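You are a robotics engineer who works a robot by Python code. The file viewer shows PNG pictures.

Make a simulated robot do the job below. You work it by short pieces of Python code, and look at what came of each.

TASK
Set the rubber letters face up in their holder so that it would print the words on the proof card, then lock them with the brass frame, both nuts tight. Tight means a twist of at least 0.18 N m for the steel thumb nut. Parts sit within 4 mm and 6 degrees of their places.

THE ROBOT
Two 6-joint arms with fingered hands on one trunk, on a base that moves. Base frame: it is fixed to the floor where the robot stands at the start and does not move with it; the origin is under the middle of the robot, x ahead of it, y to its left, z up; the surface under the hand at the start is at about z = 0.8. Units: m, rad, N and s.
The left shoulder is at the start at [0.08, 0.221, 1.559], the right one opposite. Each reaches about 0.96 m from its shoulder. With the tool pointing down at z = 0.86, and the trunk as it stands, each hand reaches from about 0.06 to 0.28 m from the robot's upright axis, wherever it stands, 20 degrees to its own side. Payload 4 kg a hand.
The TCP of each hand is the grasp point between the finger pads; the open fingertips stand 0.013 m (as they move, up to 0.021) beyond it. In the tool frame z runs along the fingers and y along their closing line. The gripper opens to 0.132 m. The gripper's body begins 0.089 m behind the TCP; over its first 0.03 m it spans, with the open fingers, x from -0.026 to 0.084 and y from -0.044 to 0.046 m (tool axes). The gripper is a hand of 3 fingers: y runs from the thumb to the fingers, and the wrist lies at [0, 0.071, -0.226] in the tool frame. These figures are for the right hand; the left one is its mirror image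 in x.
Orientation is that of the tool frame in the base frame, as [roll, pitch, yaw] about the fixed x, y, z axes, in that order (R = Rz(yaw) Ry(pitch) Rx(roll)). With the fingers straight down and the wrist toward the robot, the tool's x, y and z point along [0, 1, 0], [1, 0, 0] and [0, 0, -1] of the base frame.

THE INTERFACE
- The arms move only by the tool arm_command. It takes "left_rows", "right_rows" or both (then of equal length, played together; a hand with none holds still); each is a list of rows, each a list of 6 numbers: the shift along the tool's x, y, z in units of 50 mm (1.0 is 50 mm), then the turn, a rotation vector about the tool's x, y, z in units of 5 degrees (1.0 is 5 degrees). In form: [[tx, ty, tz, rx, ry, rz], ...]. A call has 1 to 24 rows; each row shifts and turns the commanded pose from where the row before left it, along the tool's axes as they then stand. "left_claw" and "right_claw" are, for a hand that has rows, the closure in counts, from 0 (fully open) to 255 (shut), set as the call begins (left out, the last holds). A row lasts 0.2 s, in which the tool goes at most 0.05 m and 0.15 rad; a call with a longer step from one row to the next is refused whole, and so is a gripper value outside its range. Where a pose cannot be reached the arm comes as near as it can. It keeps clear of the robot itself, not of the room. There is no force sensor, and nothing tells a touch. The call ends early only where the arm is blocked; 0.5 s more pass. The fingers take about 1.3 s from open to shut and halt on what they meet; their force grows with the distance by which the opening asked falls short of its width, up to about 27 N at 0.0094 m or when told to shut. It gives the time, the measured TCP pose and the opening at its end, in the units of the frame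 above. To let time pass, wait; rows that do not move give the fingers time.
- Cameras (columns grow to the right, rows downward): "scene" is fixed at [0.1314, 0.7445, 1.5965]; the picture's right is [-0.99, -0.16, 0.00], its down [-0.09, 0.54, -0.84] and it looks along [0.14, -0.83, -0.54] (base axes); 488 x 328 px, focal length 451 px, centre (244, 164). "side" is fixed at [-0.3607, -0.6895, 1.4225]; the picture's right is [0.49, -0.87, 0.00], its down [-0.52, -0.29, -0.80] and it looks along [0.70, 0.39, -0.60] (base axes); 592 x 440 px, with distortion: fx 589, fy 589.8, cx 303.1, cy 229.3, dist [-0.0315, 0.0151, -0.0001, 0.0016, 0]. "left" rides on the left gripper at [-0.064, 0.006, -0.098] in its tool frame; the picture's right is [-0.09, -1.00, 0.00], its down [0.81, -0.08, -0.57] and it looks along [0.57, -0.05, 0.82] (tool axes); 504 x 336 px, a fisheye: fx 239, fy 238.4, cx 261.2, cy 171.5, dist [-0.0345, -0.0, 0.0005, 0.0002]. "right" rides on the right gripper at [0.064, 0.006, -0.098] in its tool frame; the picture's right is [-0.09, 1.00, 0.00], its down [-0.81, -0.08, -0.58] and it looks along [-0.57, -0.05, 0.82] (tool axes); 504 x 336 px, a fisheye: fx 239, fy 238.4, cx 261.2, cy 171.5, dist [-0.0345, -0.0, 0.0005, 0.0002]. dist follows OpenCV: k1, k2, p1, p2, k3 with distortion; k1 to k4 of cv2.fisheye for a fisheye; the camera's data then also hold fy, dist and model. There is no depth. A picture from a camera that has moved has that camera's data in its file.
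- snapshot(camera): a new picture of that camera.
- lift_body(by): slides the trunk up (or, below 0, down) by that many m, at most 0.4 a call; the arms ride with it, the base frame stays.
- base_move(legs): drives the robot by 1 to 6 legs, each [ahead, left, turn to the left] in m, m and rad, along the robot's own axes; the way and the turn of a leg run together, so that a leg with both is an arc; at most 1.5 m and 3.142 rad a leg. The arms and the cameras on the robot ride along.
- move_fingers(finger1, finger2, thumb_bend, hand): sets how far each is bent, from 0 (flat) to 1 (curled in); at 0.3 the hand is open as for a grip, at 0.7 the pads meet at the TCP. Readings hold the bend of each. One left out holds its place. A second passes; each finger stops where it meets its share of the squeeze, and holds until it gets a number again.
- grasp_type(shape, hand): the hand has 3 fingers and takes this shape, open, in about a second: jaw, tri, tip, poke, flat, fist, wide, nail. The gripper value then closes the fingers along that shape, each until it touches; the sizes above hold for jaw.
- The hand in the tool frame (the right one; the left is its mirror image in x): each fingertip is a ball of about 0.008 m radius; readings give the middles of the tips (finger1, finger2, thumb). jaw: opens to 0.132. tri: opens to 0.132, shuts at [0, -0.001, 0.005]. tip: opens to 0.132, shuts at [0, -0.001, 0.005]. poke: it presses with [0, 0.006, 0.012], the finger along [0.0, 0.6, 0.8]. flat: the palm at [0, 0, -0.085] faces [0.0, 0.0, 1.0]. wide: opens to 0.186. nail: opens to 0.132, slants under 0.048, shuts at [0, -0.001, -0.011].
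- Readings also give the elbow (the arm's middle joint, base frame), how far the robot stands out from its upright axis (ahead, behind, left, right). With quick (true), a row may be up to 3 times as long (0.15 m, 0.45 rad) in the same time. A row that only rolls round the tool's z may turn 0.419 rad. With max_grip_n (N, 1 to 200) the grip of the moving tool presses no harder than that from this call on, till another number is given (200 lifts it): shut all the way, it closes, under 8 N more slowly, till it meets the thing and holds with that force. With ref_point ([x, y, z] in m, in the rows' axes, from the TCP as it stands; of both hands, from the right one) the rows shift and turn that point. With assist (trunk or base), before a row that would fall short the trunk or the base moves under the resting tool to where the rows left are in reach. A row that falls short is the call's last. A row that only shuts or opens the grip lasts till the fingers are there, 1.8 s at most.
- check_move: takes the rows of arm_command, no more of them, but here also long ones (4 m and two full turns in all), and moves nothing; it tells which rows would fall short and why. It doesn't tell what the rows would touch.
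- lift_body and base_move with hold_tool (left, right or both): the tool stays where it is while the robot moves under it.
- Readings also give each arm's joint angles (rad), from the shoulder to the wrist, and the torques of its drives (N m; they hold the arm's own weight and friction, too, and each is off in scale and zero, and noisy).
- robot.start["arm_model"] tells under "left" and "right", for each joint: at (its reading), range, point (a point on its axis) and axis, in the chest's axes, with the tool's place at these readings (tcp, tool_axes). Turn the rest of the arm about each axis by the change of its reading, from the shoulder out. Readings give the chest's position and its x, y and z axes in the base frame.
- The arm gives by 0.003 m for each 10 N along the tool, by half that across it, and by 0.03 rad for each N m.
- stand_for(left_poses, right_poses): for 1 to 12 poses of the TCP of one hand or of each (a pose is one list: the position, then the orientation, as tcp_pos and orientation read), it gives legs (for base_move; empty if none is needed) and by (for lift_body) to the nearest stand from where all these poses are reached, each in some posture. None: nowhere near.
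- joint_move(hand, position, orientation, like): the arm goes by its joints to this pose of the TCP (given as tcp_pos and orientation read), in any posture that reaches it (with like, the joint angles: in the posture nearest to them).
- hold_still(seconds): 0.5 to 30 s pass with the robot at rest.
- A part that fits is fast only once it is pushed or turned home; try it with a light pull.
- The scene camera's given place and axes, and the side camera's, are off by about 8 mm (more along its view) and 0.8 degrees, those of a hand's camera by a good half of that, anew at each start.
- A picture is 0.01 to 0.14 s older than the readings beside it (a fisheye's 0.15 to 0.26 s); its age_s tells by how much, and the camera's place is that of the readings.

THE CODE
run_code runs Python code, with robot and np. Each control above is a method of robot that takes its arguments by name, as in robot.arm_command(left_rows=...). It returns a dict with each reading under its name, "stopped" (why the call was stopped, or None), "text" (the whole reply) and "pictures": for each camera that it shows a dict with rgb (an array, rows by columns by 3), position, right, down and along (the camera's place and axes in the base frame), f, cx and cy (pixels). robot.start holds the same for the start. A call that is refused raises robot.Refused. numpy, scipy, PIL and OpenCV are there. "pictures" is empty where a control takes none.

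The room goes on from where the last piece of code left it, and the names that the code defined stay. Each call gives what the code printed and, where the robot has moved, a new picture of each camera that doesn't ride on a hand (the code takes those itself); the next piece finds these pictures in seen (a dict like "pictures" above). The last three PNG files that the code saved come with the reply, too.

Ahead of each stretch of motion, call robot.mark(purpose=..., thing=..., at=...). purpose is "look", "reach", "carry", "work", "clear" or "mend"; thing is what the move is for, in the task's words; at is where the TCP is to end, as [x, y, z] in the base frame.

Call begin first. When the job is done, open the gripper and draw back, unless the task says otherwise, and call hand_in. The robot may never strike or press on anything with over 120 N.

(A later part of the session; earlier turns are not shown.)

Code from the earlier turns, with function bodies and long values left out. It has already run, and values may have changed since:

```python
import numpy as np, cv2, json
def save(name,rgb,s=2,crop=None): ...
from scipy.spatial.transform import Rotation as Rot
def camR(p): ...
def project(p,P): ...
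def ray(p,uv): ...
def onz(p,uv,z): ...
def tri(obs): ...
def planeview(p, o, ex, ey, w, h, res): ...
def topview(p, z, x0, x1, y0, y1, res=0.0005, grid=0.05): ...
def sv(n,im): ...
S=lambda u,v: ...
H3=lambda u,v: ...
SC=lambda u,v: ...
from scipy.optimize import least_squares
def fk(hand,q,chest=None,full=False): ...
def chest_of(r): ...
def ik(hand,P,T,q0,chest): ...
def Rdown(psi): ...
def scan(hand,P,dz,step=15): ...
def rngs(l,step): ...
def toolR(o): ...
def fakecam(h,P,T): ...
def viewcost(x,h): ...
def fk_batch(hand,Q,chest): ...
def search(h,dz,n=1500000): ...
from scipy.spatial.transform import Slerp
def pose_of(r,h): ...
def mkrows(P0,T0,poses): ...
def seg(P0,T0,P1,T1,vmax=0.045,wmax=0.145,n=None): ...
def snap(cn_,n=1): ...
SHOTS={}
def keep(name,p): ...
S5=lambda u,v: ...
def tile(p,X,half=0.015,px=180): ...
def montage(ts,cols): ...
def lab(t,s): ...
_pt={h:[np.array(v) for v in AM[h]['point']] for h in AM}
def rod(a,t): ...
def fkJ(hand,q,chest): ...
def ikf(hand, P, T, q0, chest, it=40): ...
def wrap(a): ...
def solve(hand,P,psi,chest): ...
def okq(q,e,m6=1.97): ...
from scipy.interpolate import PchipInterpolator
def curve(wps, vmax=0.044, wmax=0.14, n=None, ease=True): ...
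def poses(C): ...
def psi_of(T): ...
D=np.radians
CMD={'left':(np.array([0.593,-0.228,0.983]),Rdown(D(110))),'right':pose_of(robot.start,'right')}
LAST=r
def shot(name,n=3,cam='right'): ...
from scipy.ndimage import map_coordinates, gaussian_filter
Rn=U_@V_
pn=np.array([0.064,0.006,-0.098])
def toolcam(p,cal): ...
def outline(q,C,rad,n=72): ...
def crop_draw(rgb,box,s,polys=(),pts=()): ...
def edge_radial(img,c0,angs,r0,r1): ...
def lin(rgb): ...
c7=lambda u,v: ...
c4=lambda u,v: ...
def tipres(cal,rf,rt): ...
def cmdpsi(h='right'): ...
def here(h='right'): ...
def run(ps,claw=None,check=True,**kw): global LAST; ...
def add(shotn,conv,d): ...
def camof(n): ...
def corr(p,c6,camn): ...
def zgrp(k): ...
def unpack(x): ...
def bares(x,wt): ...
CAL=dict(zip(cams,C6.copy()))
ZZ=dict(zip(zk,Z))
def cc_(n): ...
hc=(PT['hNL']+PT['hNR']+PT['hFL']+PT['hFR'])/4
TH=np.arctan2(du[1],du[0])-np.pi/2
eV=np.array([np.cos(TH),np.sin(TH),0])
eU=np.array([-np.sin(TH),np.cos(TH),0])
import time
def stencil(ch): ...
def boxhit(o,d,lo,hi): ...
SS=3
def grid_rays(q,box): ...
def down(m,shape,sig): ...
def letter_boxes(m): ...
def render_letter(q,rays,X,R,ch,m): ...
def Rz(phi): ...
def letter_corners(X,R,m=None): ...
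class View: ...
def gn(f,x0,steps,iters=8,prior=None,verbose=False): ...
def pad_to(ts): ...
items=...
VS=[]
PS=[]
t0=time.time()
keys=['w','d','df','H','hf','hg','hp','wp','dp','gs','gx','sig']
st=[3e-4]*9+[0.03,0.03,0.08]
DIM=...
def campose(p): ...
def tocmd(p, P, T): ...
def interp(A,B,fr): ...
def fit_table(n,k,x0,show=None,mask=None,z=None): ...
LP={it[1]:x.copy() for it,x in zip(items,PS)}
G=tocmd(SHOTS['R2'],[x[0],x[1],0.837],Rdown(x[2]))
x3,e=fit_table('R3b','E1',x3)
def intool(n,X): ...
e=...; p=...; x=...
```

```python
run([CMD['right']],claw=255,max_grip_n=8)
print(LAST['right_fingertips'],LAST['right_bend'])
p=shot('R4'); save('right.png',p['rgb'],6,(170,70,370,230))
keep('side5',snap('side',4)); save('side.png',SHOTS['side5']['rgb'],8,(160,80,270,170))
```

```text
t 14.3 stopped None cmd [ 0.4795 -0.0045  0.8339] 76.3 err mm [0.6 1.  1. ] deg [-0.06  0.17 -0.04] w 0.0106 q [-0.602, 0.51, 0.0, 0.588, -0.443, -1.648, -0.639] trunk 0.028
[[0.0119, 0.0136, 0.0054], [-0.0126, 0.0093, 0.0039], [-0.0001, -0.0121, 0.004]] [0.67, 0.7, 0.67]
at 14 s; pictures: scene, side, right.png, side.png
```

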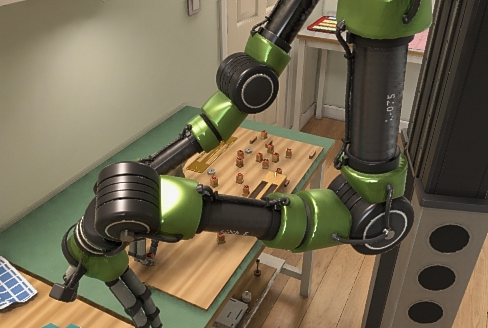

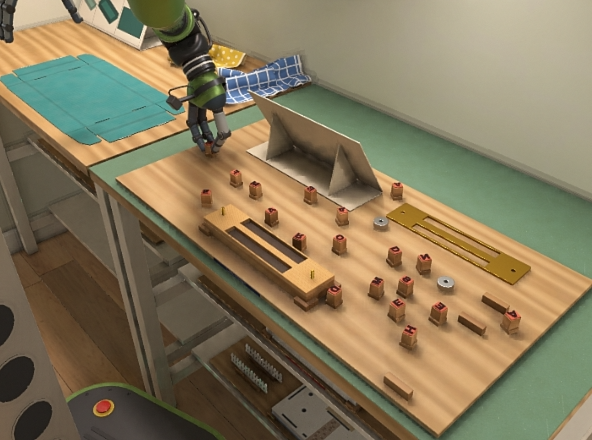

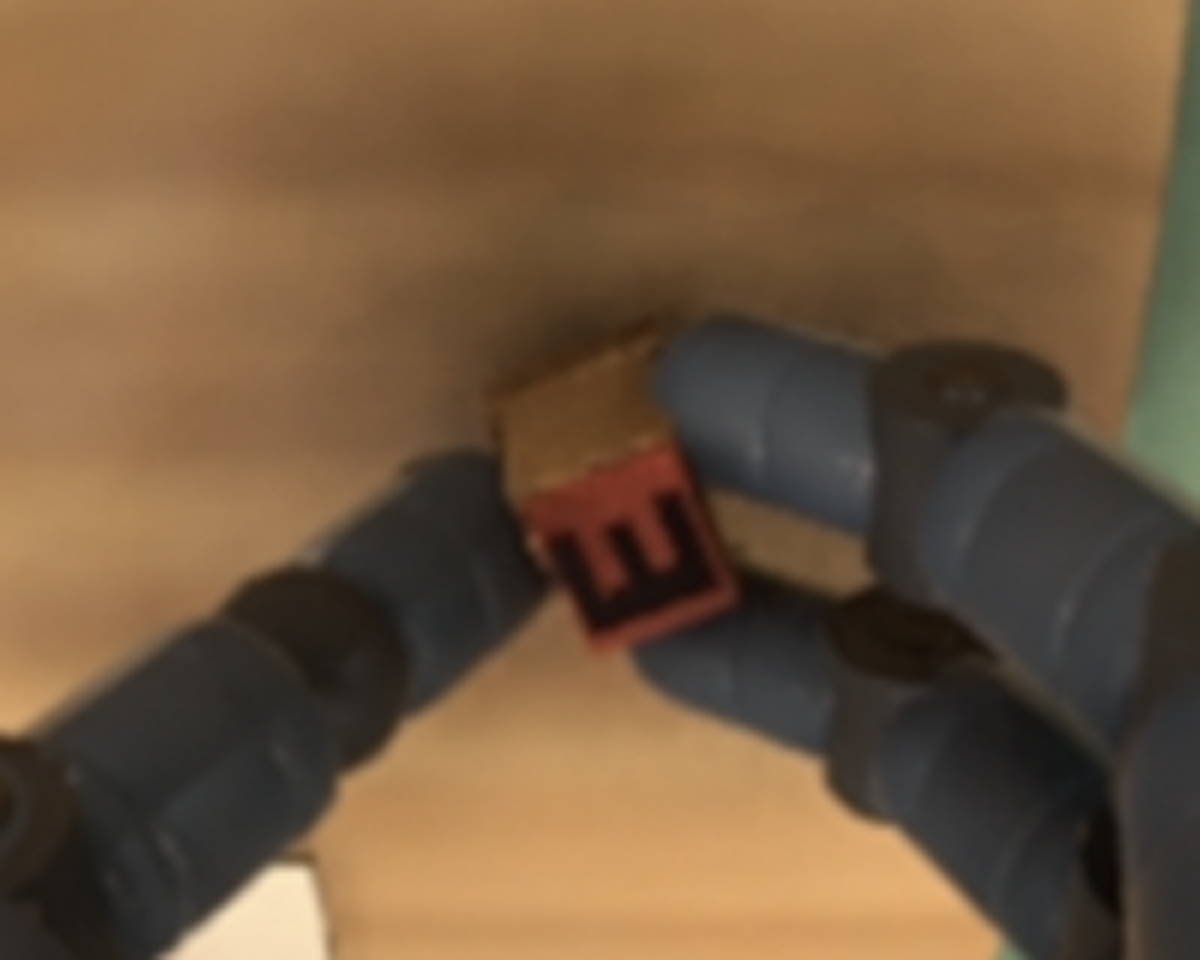

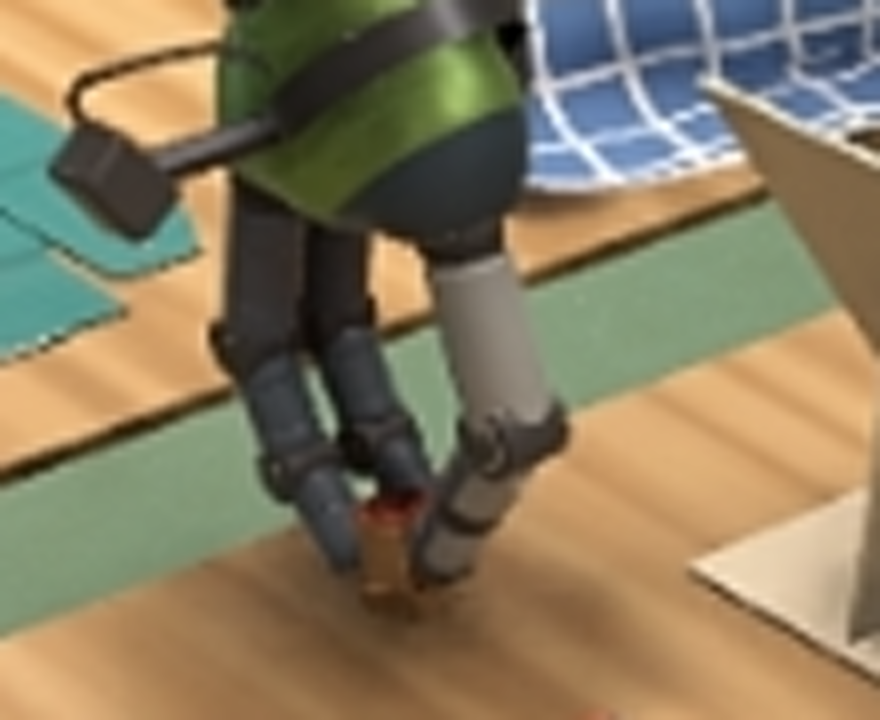

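```python
def fingermask(rgb,dil=2):
    f=cv2.GaussianBlur(rgb.astype(np.float32),(0,0),0.8); m=((f[...,1]+1)/(f[...,0]+1)>0.90).astype(np.uint8)
    m=cv2.morphologyEx(m,cv2.MORPH_OPEN,np.ones((3,3),np.uint8))
    return 1.0-cv2.dilate(m,cv2.getStructuringElement(cv2.MORPH_ELLIPSE,(2*dil+1,2*dil+1)))
FL=np.array([[0,1,0],[1,0,0],[0,0,-1.]])   # Rdown(0): tool axes in a level frame
def Rhand(yaw,ta=0,tb=0):
    # letter axes in the tool frame: yaw = glyph-up azimuth minus psi; ta,tb tilts about the letter's X and Y
    return FL.T@Rz(yaw)@Rot.from_rotvec([ta,tb,0]).as_matrix()
def fit_hand(n,ch,x0,show=None,zsd=0.003,tsd=0.2):
    q=toolcam(SHOTS[n],CAL['right']); mk=fingermask(q['rgb']); x=np.array(x0,float)
    for rep in range(2):
        v=View(q,x[:3],Rhand(*x[3:]),ch,mask=mk)
        x,e=gn(lambda x:v.res(x[:3],Rhand(*x[3:]),DIM),x,np.array([2e-4,2e-4,3e-4,0.02,0.015,0.015])*(1 if rep else 2.5),iters=10,prior=(np.array(x0,float),np.array([1,1,zsd,10,tsd,tsd]),25.))
    if show: sv(show,v.res(x[:3],Rhand(*x[3:]),DIM,True))
    return x,e
def pr(x): return 'xyz mm %s  yaw,ta,tb %s'%(np.round(x[:3]*1000,1),np.round(np.degrees(x[3:]),1))
for zs in (0.0003,0.003):
    xh,e=fit_hand('R4','E',[0.002,0.001,-0.0046,D(22),0,0],'fit.png',zsd=zs); print(pr(xh),e)
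xx,e=fit_hand('R3b','E',[0.002,0.001,-0.0046,D(0),0,0],zsd=0.0003); print(pr(xx),e)
```

```text
xyz mm [ 1.6  3.4 -5.3]  yaw,ta,tb [16.9 -3.6  2. ] 8.732054938583211
xyz mm [ 0.7  3.5 -3.6]  yaw,ta,tb [15.5 -9.6 -4.4] 8.326772189773772
xyz mm [ 0.8  0.4 -4.7]  yaw,ta,tb [-0.   2.6  1.2] 6.1873105266589015
at 14 s; pictures: fit.png
```

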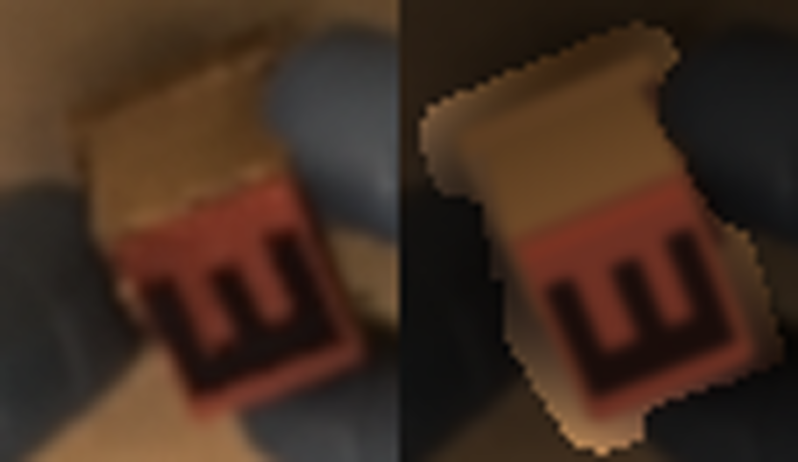

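```python
def uvof(X): d=np.atleast_2d(X)-hc; return np.round(np.c_[d@eU,d@eV,np.atleast_2d(X)[:,2]],3).tolist()
q=cc_('scene0'); print('right leg foot',onz(q,[(304,297),(309,297)],0.0),uvof(onz(q,[(304,297),(309,297)],0.0)))
q=cc_('L3'); 
for z in (0.2,0.25,0.3): print(z,np.round(onz(q,[H3(610,228),H3(690,330),H3(697,400),H3(684,523),H3(600,543),H3(430,275)],z)[:,:2],3).tolist())
q=cc_('side3')
for z in (0.2,0.25,0.3): print(z,np.round(onz(q,[(95,384),(130,392),(180,415),(215,438)],z)[:,:2],3).tolist())
print('estop',tri([(cc_('side3'),(104,408)),(cc_('L3'),H3(618,311))]))
print('left leg foot',uvof(onz(q,[(170,405)],0.0)))
save('side.png',SHOTS['side3']['rgb'],3,(0,180,460,440)); save('scene.png',SHOTS['scene0']['rgb'],5,(180,120,420,328))
```

```text
right leg foot [[ 8.45914753e-02 -6.74290405e-01 -2.22044605e-16]
 [ 6.22893530e-02 -6.77741601e-01  0.00000000e+00]] [[-0.429, -0.034, -0.0], [-0.44, -0.054, 0.0]]
0.2 [[0.15, 0.237], [0.223, 0.065], [0.207, -0.046], [0.132, -0.26], [-0.023, -0.275], [-0.139, 0.246]]
0.25 [[0.163, 0.245], [0.233, 0.082], [0.218, -0.023], [0.147, -0.226], [-0.0, -0.24], [-0.11, 0.254]]
0.3 [[0.177, 0.253], [0.243, 0.099], [0.229, -0.0], [0.161, -0.192], [0.022, -0.205], [-0.081, 0.261]]
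0.2 [[0.218, 0.25], [0.243, 0.153], [0.252, -0.001], [0.242, -0.113]]
0.25 [[0.194, 0.211], [0.218, 0.119], [0.226, -0.029], [0.217, -0.137]]
0.3 [[0.17, 0.173], [0.194, 0.084], [0.201, -0.057], [0.192, -0.16]]
estop (array([0.14749709, 0.1328377 , 0.26161371]), [array([-0.1, -0. ]), array([0., 0.])])
left leg foot [[0.45, -0.026, 0.0]]
at 14 s; pictures: side.png, scene.png
```

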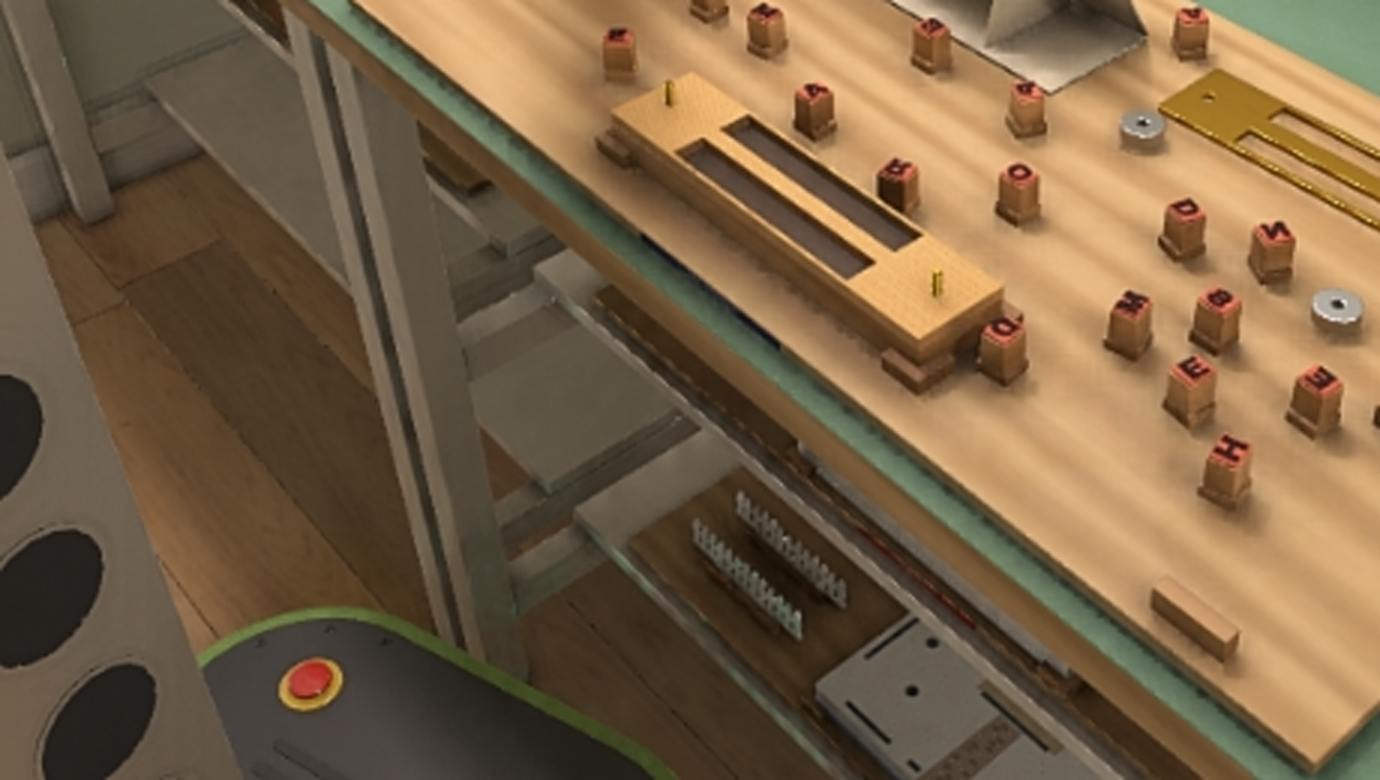

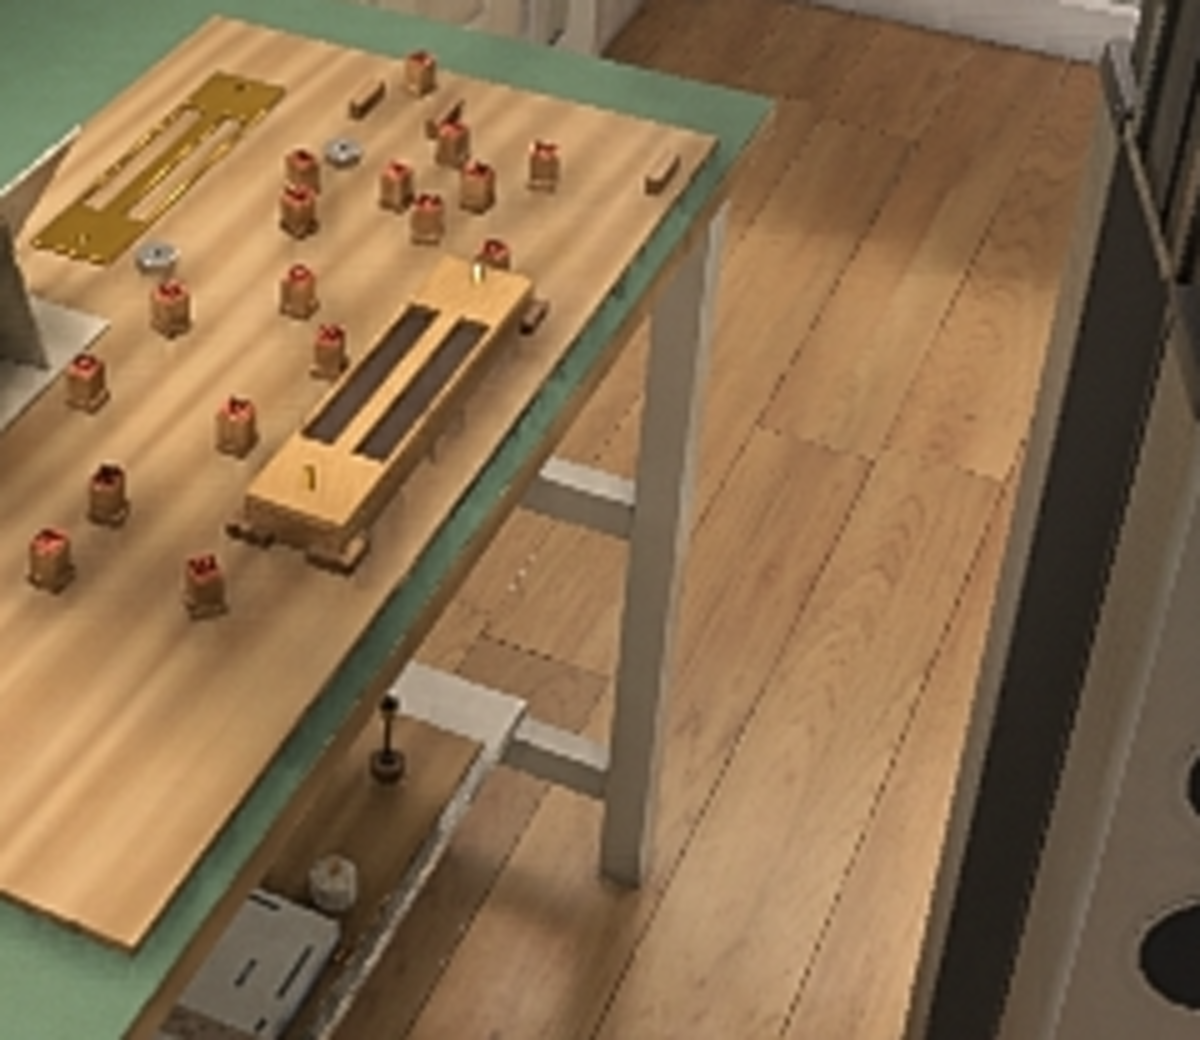

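```python
robot.mark(purpose='carry',thing='rubber letter E',at=[0.285,-0.221,0.858])
before=LAST
r=robot.lift_body(by=0.027); LAST=r
dz=r['chest position'][2]-before['chest position'][2]
print(r['stopped'],dz,r['right_tcp_pos'],r['trunk travel left (down, up)'],r['right_grip_width'],r['right_fingertips'],r['right_bend'])
dz=before['trunk travel left (down, up)'][1]-r['trunk travel left (down, up)'][1]
for h in CMD: CMD[h]=(CMD[h][0]+[0,0,dz],CMD[h][1])
p=shot('R5'); save('right.png',p['rgb'],6,(170,70,370,230))
for zs in (0.0003,0.003):
    xh,e=fit_hand('R5','E',[0.0016,0.0034,-0.005,D(17),D(-3),0],'fit.png',zsd=zs); print(pr(xh),e)
keep('side6',snap('side',4)); save('side.png',SHOTS['side6']['rgb'],8,(160,80,270,170))
```

```text
None 0.0262 [0.4786, -0.0027, 0.8608] [-0.839, 0.001] 0.0101 [[0.0119, 0.0136, 0.0054], [-0.0126, 0.0093, 0.0039], [-0.0001, -0.0121, 0.004]] [0.67, 0.7, 0.67]
xyz mm [ 1.9  3.8 -5.6]  yaw,ta,tb [18.2 -5.1  0.4] 10.872415343619316
xyz mm [ 2.6  3.7 -6.5]  yaw,ta,tb [18.6 -5.2 -0.1] 11.101816615316974
at 15 s; pictures: scene, side, right.png, fit.png, side.png
```

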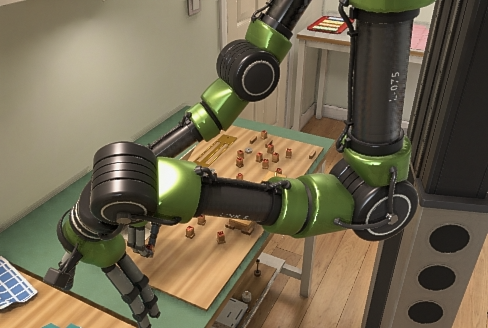

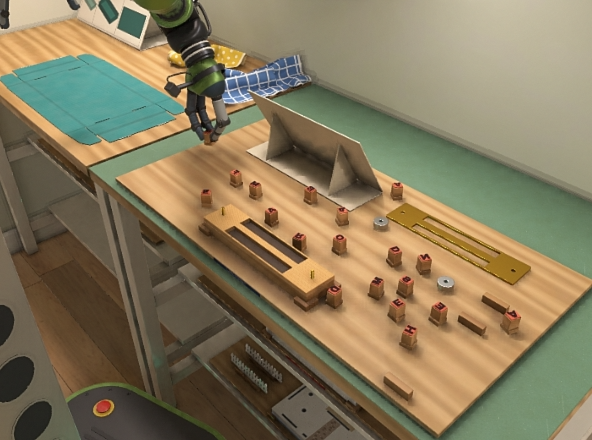

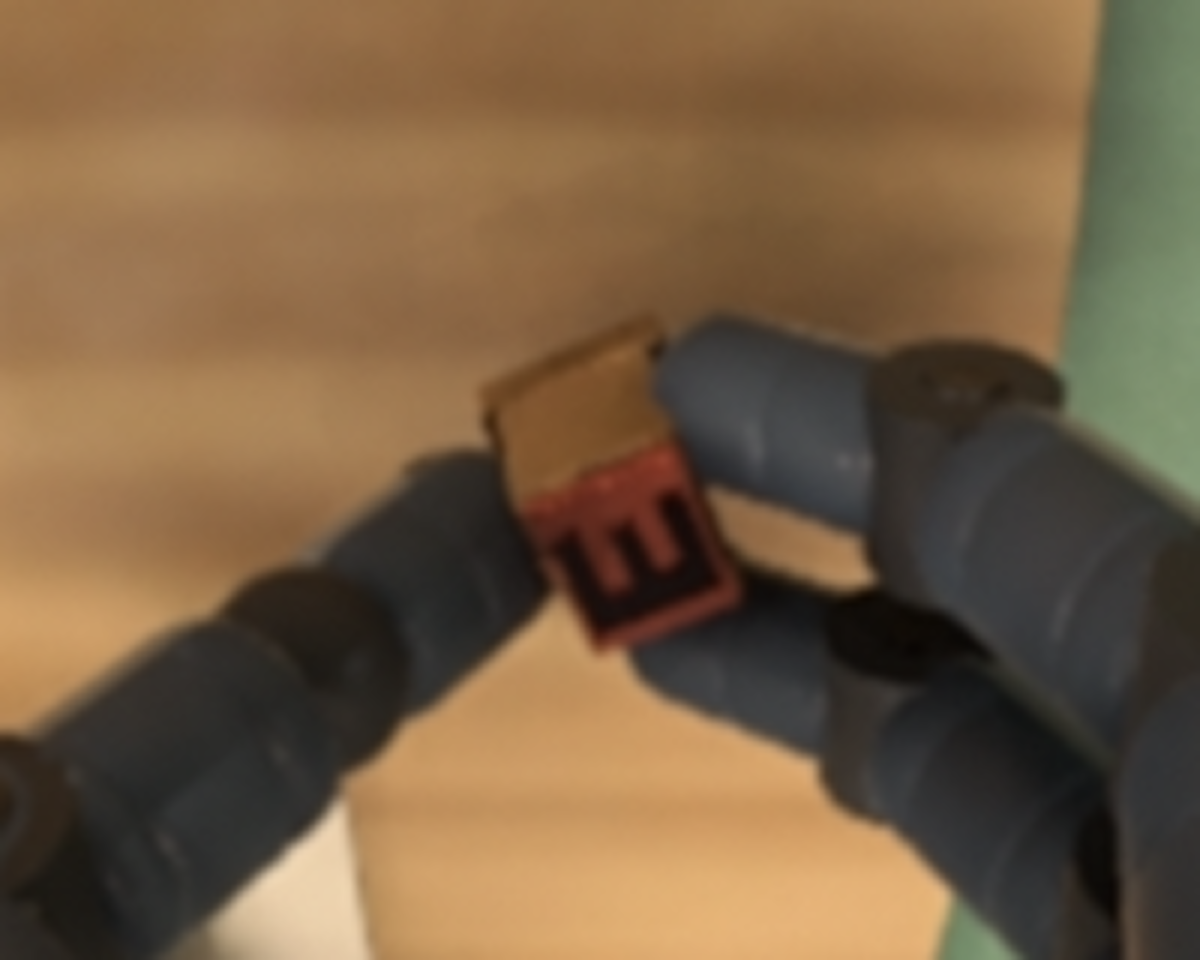

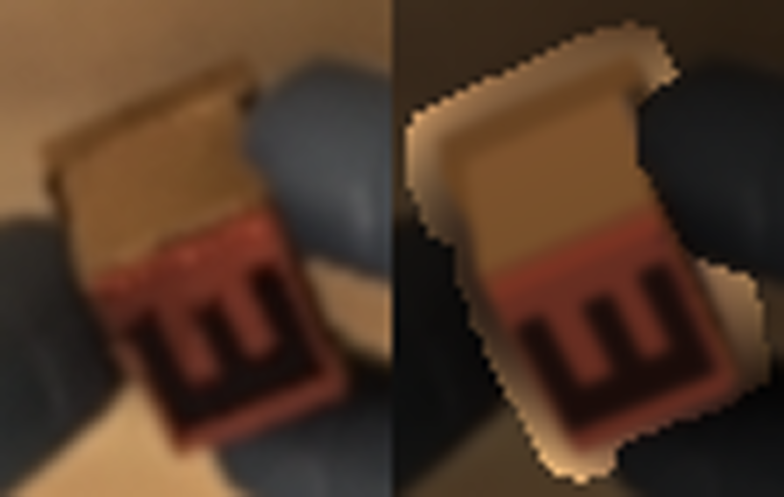

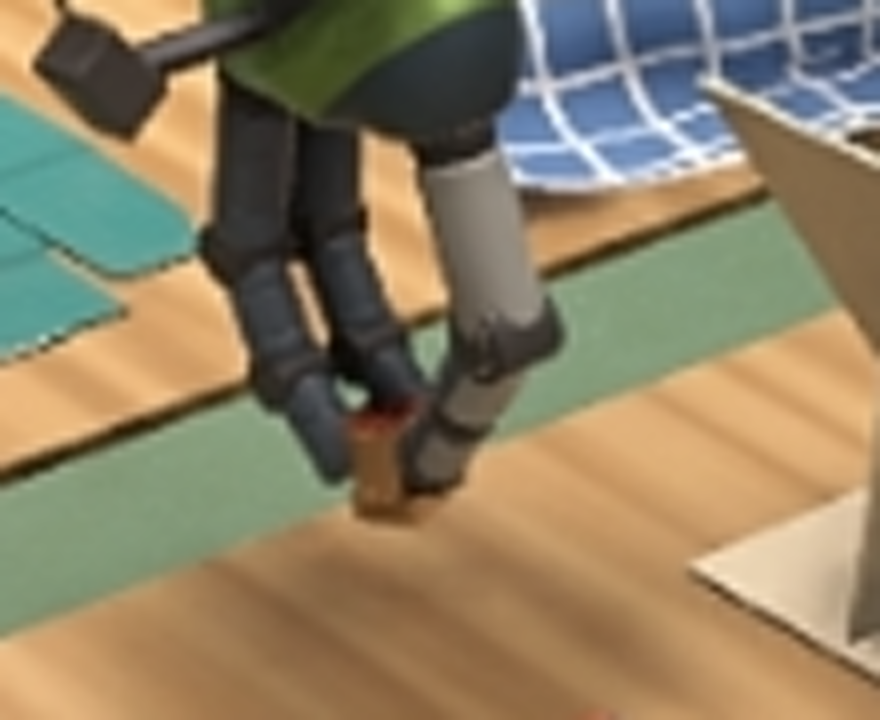

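```python
def vec_of(P,T,near=None):
    # (x,y,z,psi,ax,ay) with T = Rdown(psi) exp([ax,ay,0])
    z=T[:,2]; ax=np.cross([0,0,-1.],z); s=np.linalg.norm(ax); tilt=ax/max(s,1e-12)*np.arcsin(min(s,1))
    T0=Rot.from_rotvec(-tilt).as_matrix()@T; psi=psi_of(T0); t=T0.T@tilt
    if near is not None: psi=near+wrap(psi-near)
    return np.r_[P,psi,t[:2]]
def pose_v(v): return (np.array(v[:3],float),Rdown(v[3])@Rot.from_rotvec([v[4],v[5],0]).as_matrix())
def shoulder(ch=None):
    ch=ch or chest_of(LAST); return ch[0]+ch[1]@_pt['right'][1]
def azim(P,ch=None): s_=shoulder(ch); return np.arctan2(P[1]-s_[1],P[0]-s_[0])
def relv(P,T,ch=None):
    # vector form with psi unwrapped so that the hand never passes the wrist's dead spot
    return vec_of(P,T,near=azim(P,ch))
def curve6(wps,vmax=0.044,wmax=0.14,n=None,ease=True):
    W=np.array(wps,float)
    ln=lambda X:np.maximum(np.linalg.norm(np.diff(X[:,:3],axis=0),axis=1)/vmax,np.linalg.norm(np.diff(X[:,3:],axis=0),axis=1)/wmax)+1e-7
    s=np.r_[0,np.cumsum(ln(W))]; f=PchipInterpolator(s,W); ss=np.linspace(0,s[-1],600); cs=np.r_[0,np.cumsum(ln(f(ss)))]
    if n is None: n=int(np.ceil(cs[-1]+(1.0 if ease and cs[-1]>2 else 0)))
    w=np.ones(n)
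    if ease and n>=cs[-1]+1 and n>2: w[0]=w[-1]=0.5
    return f(np.interp(np.cumsum(w)/w.sum()*cs[-1],cs,ss))
def relieve(ps,lim=1.95,ch=None,q0=None,verbose=True):
    # lean the hand toward the shoulder where the wrist pitch would run out
    ch=ch or chest_of(LAST); q=np.array(LAST['right_joint angles'] if q0 is None else q0,float); need=[]
    def lean(P,T,t): az=azim(P,ch); return Rot.from_rotvec(-t*np.array([-np.sin(az),np.cos(az),0])).as_matrix()@T
    for P,T in ps:
        t=0
        for _ in range(12):
            q,e=ikf('right',P,lean(P,T,t),q,ch)
            if q[5]>=-lim-0.003 or t>0.4: break
            t+=(-lim-q[5])*0.7
        need.append(t)
    need=np.array(need); sm=need.copy(); n=len(need)
    for i in range(n):
        for j in range(n): sm[j]=max(sm[j],need[i]-0.022*abs(i-j))
    sm[-1]=need[-1]
    for j in range(n-2,-1,-1): sm[j]=max(need[j],min(sm[j],sm[j+1]+0.03))
    out=[(P,lean(P,T,t)) for (P,T),t in zip(ps,sm)]
    q=np.array(LAST['right_joint angles'] if q0 is None else q0,float); Q=[]; em=0
    for P,T in out: q,e=ikf('right',P,T,q,ch); Q.append(q); em=max(em,e)
    Q=np.array(Q)
    if verbose: print(n,'rows; lean max %.1f end %.1f'%(np.degrees(sm.max()),np.degrees(sm[-1])),'elbow min %.2f j6 %.2f..%.2f |j7| %.2f err %.4f'%(Q[:,3].min(),Q[:,5].min(),Q[:,5].max(),np.abs(Q[:,6]).max(),em))
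    return out
def hand_for(xh,Xw,phi):
    T=Rz(phi)@Rhand(*xh[3:]).T; return np.array(Xw)-T@xh[:3],T
def hpt(u,v,z): return np.r_[(hc+u*eU+v*eV)[:2],z]
XH,e=fit_hand('R5','E',[0.0019,0.0038,-0.0055,D(18),D(-5),0],zsd=0.0003)
SH=0.15
Pg,Tg=hand_for(XH,hpt(0.064+SH,0.016,0.895),TH)
v0=relv(*CMD['right']); v1=relv(Pg,Tg); print(np.round(v0,3),np.round(v1,3),np.degrees(v1[3:]))
mid=v0+(v1-v0)*0.25; mid[2]=0.885
ps=relieve([pose_v(v) for v in curve6([v0,mid,v1],wmax=0.135)])
run(ps)
p=shot('R6'); xh,e=fit_hand('R6','E',XH,zsd=0.0003); print(pr(xh),e)
b0=np.array(LAST['robot x, y, heading']); mv=-SH*eU
r=robot.base_move(legs=[[float(mv[0]),float(mv[1]),0.0]]); LAST=r; print(r['text'])
```

```text
[ 4.800e-01 -5.000e-03  8.610e-01  1.332e+00 -3.000e-03 -1.000e-03] [ 0.328 -0.078  0.889 -0.633 -0.087  0.023] [-36.2853442   -4.97555632   1.32880496]
16 rows; lean max 5.2 end 0.0 elbow min 0.66 j6 -1.95..-1.69 |j7| 0.98 err 0.0000
t 19.1 stopped None cmd [ 0.328  -0.0777  0.8891] -36.3 err mm [1.8 0.1 1.1] deg [0.24 0.05 0.09] w 0.0115 q [-0.361, -0.173, 0.0, 1.593, 0.527, -1.744, 0.991] trunk 0.001
xyz mm [ 1.6  3.1 -5.9]  yaw,ta,tb [19.5 -4.9  0.2] 8.391318380604023
time_s: 21.4
left_tcp_pos: [0.3551, 0.1882, 1.0762]
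left_orientation: [-3.138, 0.002, -1.834]
left_grip_width: 0.1318
left_shape: jaw
left_bend: [0.3, 0.3, 0.3]
left_fingertips: [[-0.0121, 0.0745, 0.005], [0.0122, 0.0746, 0.0044], [0.0005, -0.075, 0.0038]]
left_joint angles: [0.466, -0.237, 0.0, 2.185, 0.45, -1.401, 2.463]
left_joint torques: [1.08, 5.23, 0.09, 6.82, 0.44, 0.36, -0.03]
left_elbow: [-0.012, 0.0581, 1.2146]
right_tcp_pos: [0.2824, -0.2188, 0.89]
right_orientation: [3.057, -0.02, 0.935]
right_grip_width: 0.0115
right_shape: jaw
right_bend: [0.68, 0.7, 0.67]
right_fingertips: [[0.0127, 0.0135, 0.0045], [-0.0127, 0.0107, 0.0041], [-0.0001, -0.0121, 0.004]]
right_joint angles: [-0.367, -0.173, 0.0, 1.595, 0.524, -1.742, 0.998]
right_joint torques: [-0.9, 4.37, -0.04, 5.9, 0.55, -0.27, 0.17]
right_elbow: [0.0079, -0.3729, 1.2117]
trunk travel left (down, up): [-0.839, 0.001]
robot x, y, heading: [-0.0448, -0.1401, -0.003]
stands out: [0.488, 0.29, 0.421, 0.311]
chest position: [-0.0441, -0.1396, 1.5859]
chest axes: [[1.0, -0.0013, -0.0015], [0.0013, 1.0, -0.0012], [0.0015, 0.0012, 1.0]]
at 21 s; pictures: scene, side
```

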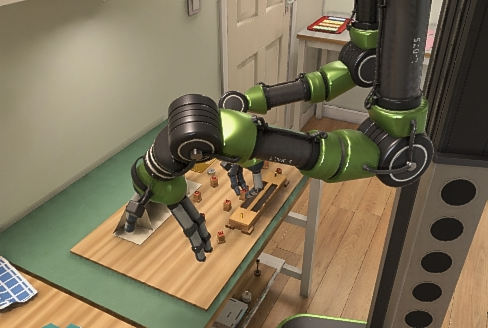

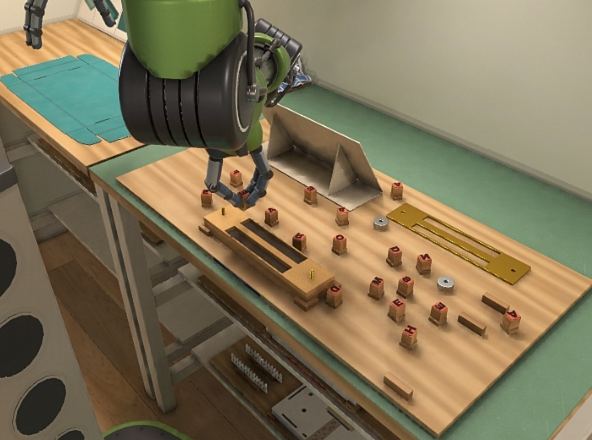

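```python
dB=np.array([-0.0470,-0.1415,0])
for h in CMD: CMD[h]=(CMD[h][0]+dB,CMD[h][1])
p=shot('R7'); keep('side7',snap('side',4))
def bestpose(p):
    Pm,Tm=campose(p); Pr,Tr=p['tcp']
    return 0.75*Pr+0.25*Pm, Rot.from_matrix([Tm,Tr]).mean().as_matrix()
def wcam(n,c6=None,pose=None):
    p=SHOTS[n]; P,T=pose or bestpose(p); q=toolcam(p,CAL['right'] if c6 is None else c6); R=camR(q)@T.T
    q['position']=P+T@q['position']; q['right'],q['down'],q['along']=R; return q
HD=dict(L=0.257,W=0.0585,sl=0.146,sw=0.020,pt=0.032,su=0.110,sh=0.0155)
HP=np.array([hc[0]-0.001*eU[0],hc[1]-0.001*eU[1],0.839,TH])
def haxes(hp): return np.array([-np.sin(hp[3]),np.cos(hp[3]),0]),np.array([np.cos(hp[3]),np.sin(hp[3]),0])
def hw(hp,u,v,z=0): a_,b_=haxes(hp); return hp[:3]+np.multiply.outer(u,a_)+np.multiply.outer(v,b_)+np.multiply.outer(z+0*np.asarray(u),[0,0,1.])
def huv(hp,X): a_,b_=haxes(hp); d=np.asarray(X)-hp[:3]; return np.stack([d@a_,d@b_,d[...,2]],-1)
def hedges(m):
    # (axis of the normal, place, sign toward the bright top face, sample places, weight)
    o=[]; us=np.arange(-0.069,0.0691,0.003)
    for s in (1,-1):
        c_=s*m['pt']/2
        o+=[(1,c_+m['sw']/2,1,us,1.),(1,c_-m['sw']/2,-1,us,1.)]
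        vs=c_+np.arange(-0.007,0.0071,0.002)
        o+=[(0,m['sl']/2,1,vs,1.5),(0,-m['sl']/2,-1,vs,1.5)]
    return o
def occl_mask(q,letters=(),dil=2):
    mk=fingermask(q['rgb'],dil); im=np.zeros(mk.shape,np.uint8)
    for X,R in letters:
        uv=project(q,letter_corners(X,R)[8:]); cv2.fillConvexPoly(im,cv2.convexHull(np.round(uv).astype(np.int32)),1)
        uv=project(q,letter_corners(X,R)[:8]); cv2.fillConvexPoly(im,cv2.convexHull(np.round(uv).astype(np.int32)),1)
    im=cv2.dilate(im,np.ones((2*dil+1,2*dil+1),np.uint8))
    yy,xx=np.mgrid[0:mk.shape[0],0:mk.shape[1]]
    return mk*(1-im)*(np.hypot(xx-q['cx'],yy-q['cy'])<245)*(yy>1)
def holder_pts(q,hp,mk,rng=0.003):
    img=q['rgb'][...,0].astype(float); out=[]; t=np.arange(-rng,rng+1e-9,0.0001)
    for ei,(ax,c_,sg,ss,w) in enumerate(hedges(HD)):
        for s_ in ss:
            X=hw(hp,c_+t*sg,s_+0*t) if ax==0 else hw(hp,s_+0*t,c_+t*sg); uv=project(q,X)
            if uv[:,0].min()<1 or uv[:,1].min()<1 or uv[:,0].max()>502 or uv[:,1].max()>334: continue
            v=map_coordinates(img,[uv[:,1],uv[:,0]],order=3,prefilter=False); g=np.gradient(gaussian_filter(v,2.0,mode='nearest')); i=np.argmax(g)
            if i<3 or i>len(t)-4 or v[min(i+10,len(t)-1)]-v[max(i-10,0)]<22: continue
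            j=slice(max(i-5,0),i+6)
            if map_coordinates(mk,[uv[j,1],uv[j,0]],order=0).min()<1: continue
            out.append((ei,*uv[i]))
    return np.array(out)
def holder_res(q,hp,m,pts):
    Es=hedges(m); ei=pts[:,0].astype(int); L=huv(hp,onz(q,pts[:,1:],hp[2]))
    ax=np.array([e[0] for e in Es])[ei]; c_=np.array([e[1] for e in Es])[ei]; w=np.array([e[4] for e in Es])[ei]
    return (L[np.arange(len(L)),ax]-c_)*w
def fit_holder(n,letters=(),hp0=None,zsd=0.0005,show=None,q=None):
    q=q or wcam(n); hp=(HP if hp0 is None else hp0).copy(); z0=HP[2]; mk=occl_mask(q,letters)
    for rng in (0.004,0.002):
        pts=holder_pts(q,hp,mk,rng)
        s=least_squares(lambda x:np.r_[holder_res(q,x,HD,pts)/0.0004,(x[2]-z0)/zsd,(x[:2]-HP[:2])/0.004,(x[3]-HP[3])/0.02],hp,loss='soft_l1',x_scale=[1e-3,1e-3,1e-3,1e-2]); hp=s.x
    SHOTS[n]['hpts']=pts
    if show:
        pl=[project(q,hw(hp,*[np.interp(np.linspace(0,4,200),range(5),a_) for a_ in (np.array([-1,1,1,-1,-1])*a/2,c_+np.array([-1,-1,1,1,-1])*b/2)])) for a,b,c_ in ((HD['sl'],HD['sw'],HD['pt']/2),(HD['sl'],HD['sw'],-HD['pt']/2),(HD['L'],HD['W'],0))]
        sv(show,crop_draw(q['rgb'],(130,0,400,270),4,pl,pts[:,1:]))
    return hp,np.sqrt(np.mean(holder_res(q,hp,HD,pts)**2)),np.bincount(pts[:,0].astype(int),minlength=8)
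def held_world(n,xh):
    P,T=bestpose(SHOTS[n]); return P+T@xh[:3],T@Rhand(*xh[3:])
XH,e=fit_hand('R7','E',XH,'fit.png',zsd=0.0003); print(pr(XH),e)
for n in ('R1','R6','R7'):
    for zs in (0.0001,0.01):
        hp,e,cnt=fit_holder(n,[held_world(n,XH)] if n!='R1' else [],zsd=zs,show='h_%s.png'%n if n!='R1' else None); print(n,np.round(hp[:3],4),round(np.degrees(hp[3]),2),round(e*1000,2),cnt)
```

```text
xyz mm [ 1.9  3.1 -6.4]  yaw,ta,tb [21.1 -3.1  0.5] 9.971514275893993
R1 [ 0.2501 -0.2773  0.8388] -18.22 0.31 [47 47  8  8 47 47  8  8]
R1 [ 0.2502 -0.2773  0.8387] -18.22 0.31 [47 47  8  8 47 47  8  8]
R6 [ 0.2475 -0.2809  0.8374] -18.66 0.3 [42 47  8  7 47 47  8  8]
R6 [ 0.2474 -0.2812  0.8372] -18.64 0.29 [42 47  8  7 47 47  8  8]
R7 [ 0.2501 -0.2778  0.8374] -18.35 0.25 [18 26  8  8 38 36  8  8]
R7 [ 0.25   -0.2778  0.8373] -18.34 0.25 [18 26  8  8 38 36  8  8]
at 21 s; pictures: fit.png, h_R6.png, h_R7.png
```

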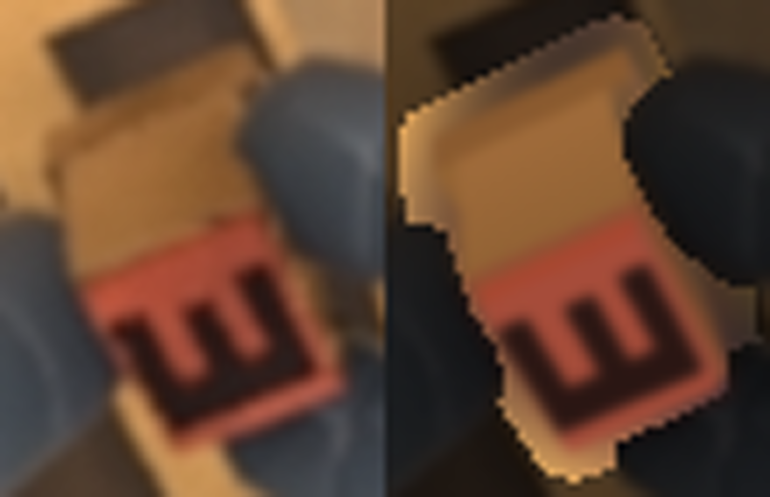

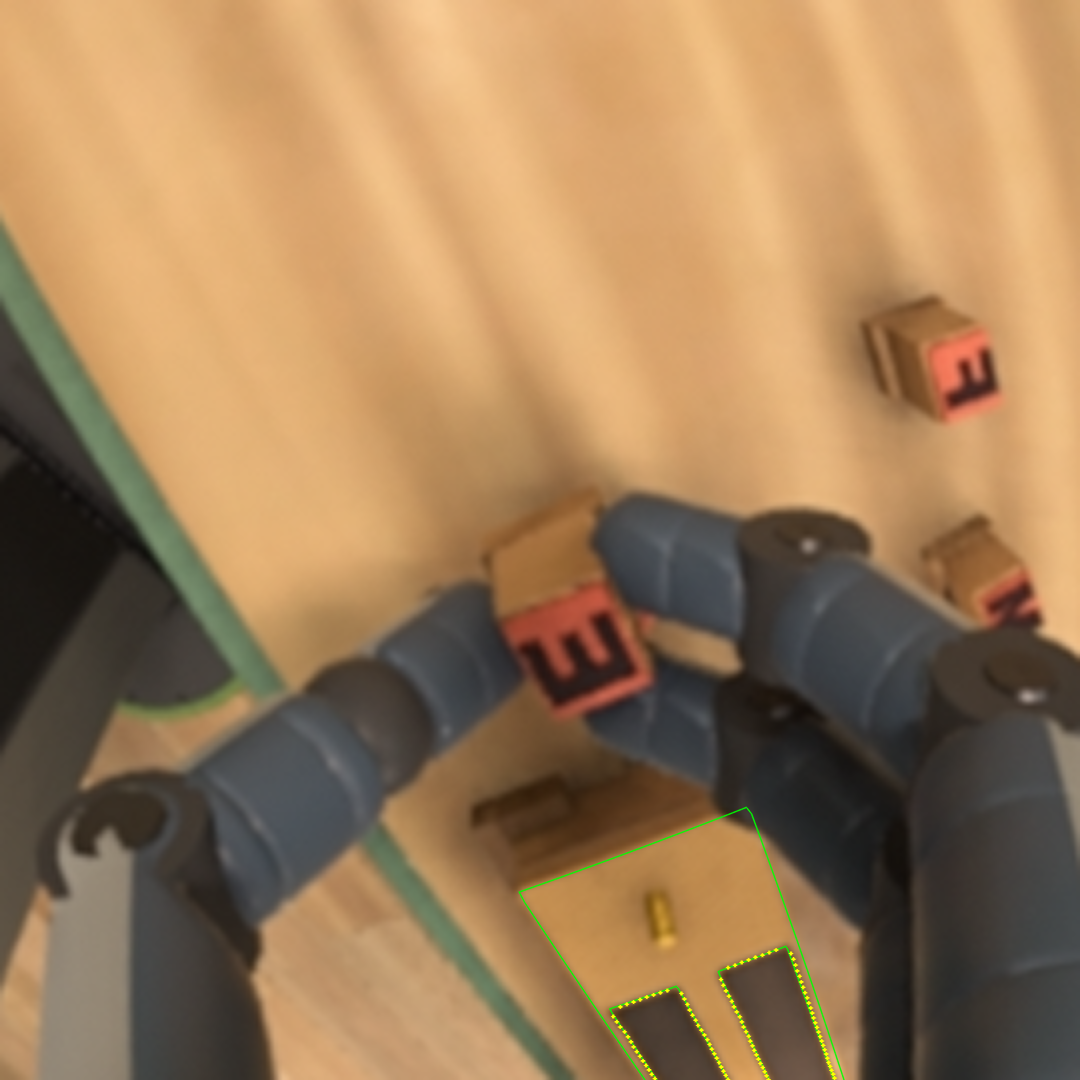

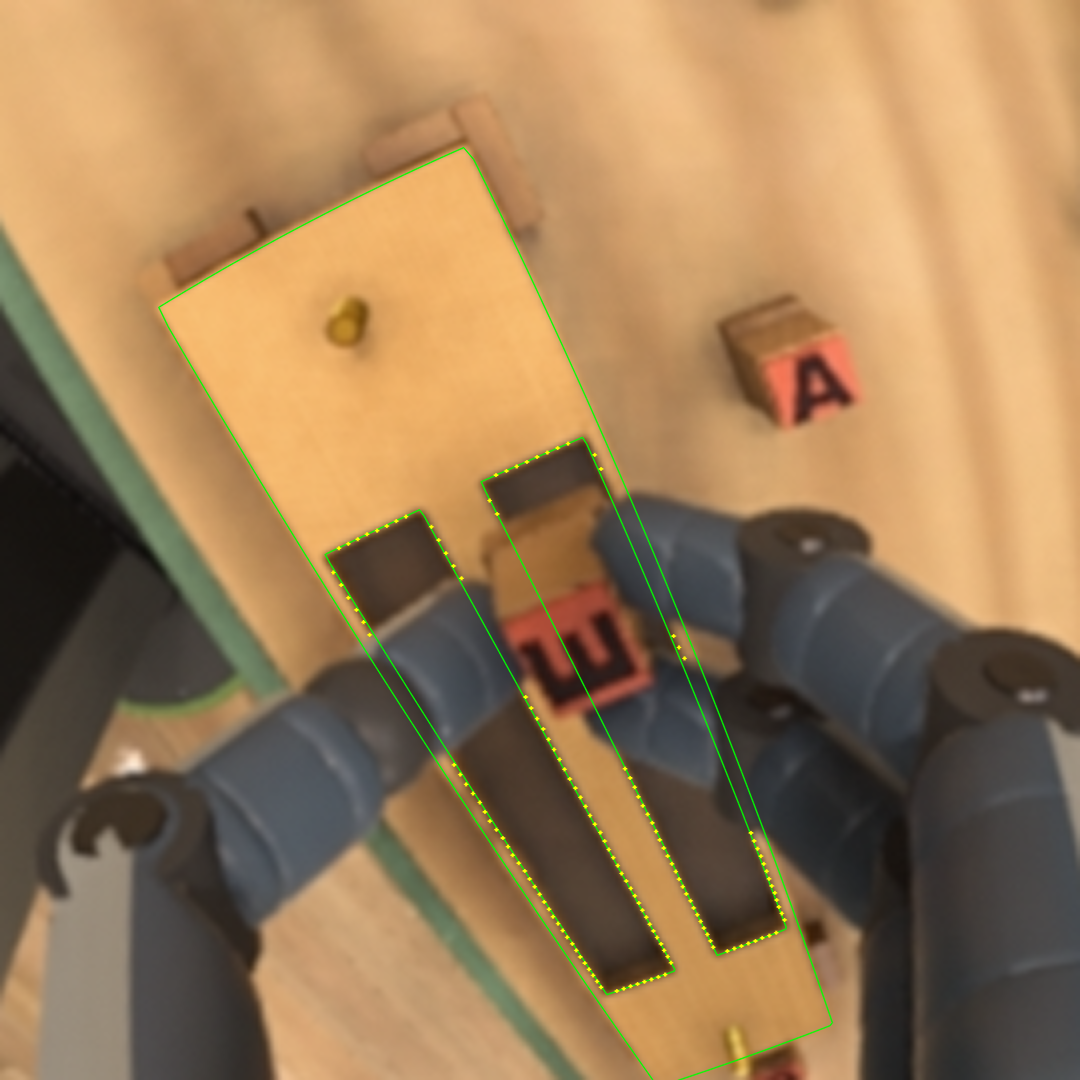

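```python
def capsule_t(o,d,A,B,r):
    t=np.full(len(d),np.inf)
    for f in np.linspace(0,1,7):
        c_=A+(B-A)*f-o; b=d@c_; h=b*b-c_@c_+r*r; k=h>0; t[k]=np.minimum(t[k],b[k]-np.sqrt(h[k]))
    return t
class HView(View):
    def __init__(s,q,X,R,ch,tips,pad=3):
        View.__init__(s,q,X,R,ch,pad=pad); x0,y0,x1,y1=s.box
        o=R.T@(q['position']-X); d=s.rays@R; tl=np.full(len(d),np.inf)
        for lo,hi in letter_boxes(DIM): tl=np.minimum(tl,boxhit(o,d,lo,hi)[0])
        sil=np.isfinite(tl).reshape(s.shape[0]//SS,SS,s.shape[1]//SS,SS).mean((1,3))>0.1
        tf=np.full(len(d),np.inf)
        if tips is not None:
            for i,c_ in enumerate(tips):
                sg=-1 if i==2 else 1; tf=np.minimum(tf,capsule_t(q['position'],s.rays,c_,c_+0.018*np.array([0,sg*0.6,-0.8]),(0.0087 if i==2 else 0.0077)))
        front=((tf<tl-0.0005)&np.isfinite(tl)).reshape(s.shape[0]//SS,SS,s.shape[1]//SS,SS).mean((1,3))>0.3
        front=cv2.dilate(front.astype(np.uint8),np.ones((5,5),np.uint8))>0
        hole=cv2.dilate(sil.astype(np.uint8),cv2.getStructuringElement(cv2.MORPH_ELLIPSE,(5,5)))
        s.bg=cv2.inpaint(np.ascontiguousarray(s.img.astype(np.uint8)),hole,2,cv2.INPAINT_TELEA).astype(float)
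        s.k=(hole>0)&~front; s.w=np.ones(s.k.sum())
    def res(s,X,R,m,show=False,upd=False):
        lab_,g,z=render_letter(s.q,s.rays,X,R,s.ch,m); B=[down((lab_==l)*(1-g),s.shape,m['sig']) for l in range(1,10)]
        for l in (4,5): B.append(down((lab_==l)*(z/0.015+1),s.shape,m['sig']))
        B+=[B[8]*s.xx,B[8]*s.yy,B[3]*s.xx,down(g,s.shape,m['sig'])]; B=np.stack(B,-1)
        bg=down((lab_==0)*(1-g),s.shape,m['sig'])[...,None]*s.bg
        A=B[s.k]*s.w[:,None]; y=(s.img-bg)[s.k]*s.w[:,None]
        c0=np.zeros((A.shape[1],3)); c0[0:6]=[130,85,45]; c0[6:9]=[180,80,65]; c0[-1]=[45,25,28]
        c_=c0+np.linalg.solve(A.T@A+0.1*np.eye(A.shape[1]),A.T@(y-A@c0)); r=A@c_-y
        if upd: e=np.linalg.norm(r,axis=1)/s.w; s.w=1/np.sqrt(1+(e/18)**2)
        if show:
            syn=np.clip(B@c_+bg,0,255); syn[~s.k]=s.img[~s.k]*0.6
            return cv2.resize(np.concatenate([s.img,syn],1).astype(np.uint8),None,fx=7,fy=7,interpolation=cv2.INTER_CUBIC)
        return r.ravel()
def fit_hand(n,ch,x0,show=None,z0=None,zsd=0.0005,tsd=0.1,reps=3):
    q=toolcam(SHOTS[n],CAL['right']); x=np.array(x0,float); xp=x.copy()
    if z0 is not None: xp[2]=z0
    for rep in range(reps):
        v=HView(q,x[:3],Rhand(*x[3:]),ch,SHOTS[n]['tips'])
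        if rep: v.res(x[:3],Rhand(*x[3:]),DIM,upd=True)
        x,e=gn(lambda x:v.res(x[:3],Rhand(*x[3:]),DIM),x,np.array([2e-4,2e-4,3e-4,0.02,0.015,0.015])*(1 if rep else 2.5),iters=8,prior=(xp,np.array([1,1,zsd,10,tsd,tsd]),20.))
    if show: sv(show,v.res(x[:3],Rhand(*x[3:]),DIM,True))
    return x,e
def foot(xh): return xh[:3]+Rhand(*xh[3:])@np.array([0,0,-DIM['H']])
for n in ('R3b','R4','R5','R6','R7'):
    x,e=fit_hand(n,'E',[0.001,0.0004,-0.005,0,0,0] if n=='R3b' else [0.0018,0.0034,-0.0055,D(19),D(-4),0],'f_%s.png'%n if n in('R6','R7','R3b') else None); print(n,pr(x),round(e,2),'foot',np.round(foot(x)*1000,1))
```

```text
R3b xyz mm [ 0.8  0.4 -4.6]  yaw,ta,tb [0.5 2.8 1.8] 4.23 foot [ 1.7  1.9 25.1]
R4 xyz mm [ 2.4  3.5 -6.5]  yaw,ta,tb [17.9 -4.5  0.9] 4.31 foot [ 2.2  1.1 23.1]
R5 xyz mm [ 2.8  3.7 -7. ]  yaw,ta,tb [18.8 -6.1 -0.2] 4.52 foot [ 1.7  0.7 22.6]
R6 xyz mm [ 2.6  3.1 -7.6]  yaw,ta,tb [20.9 -3.5  0.3] 4.87 foot [ 2.1  1.4 22.2]
R7 xyz mm [ 2.4  3.1 -7.3]  yaw,ta,tb [20.6 -4.1  0.3] 4.8 foot [ 1.9  1.1 22.4]
at 21 s; pictures: f_R3b.png, f_R6.png, f_R7.png
```

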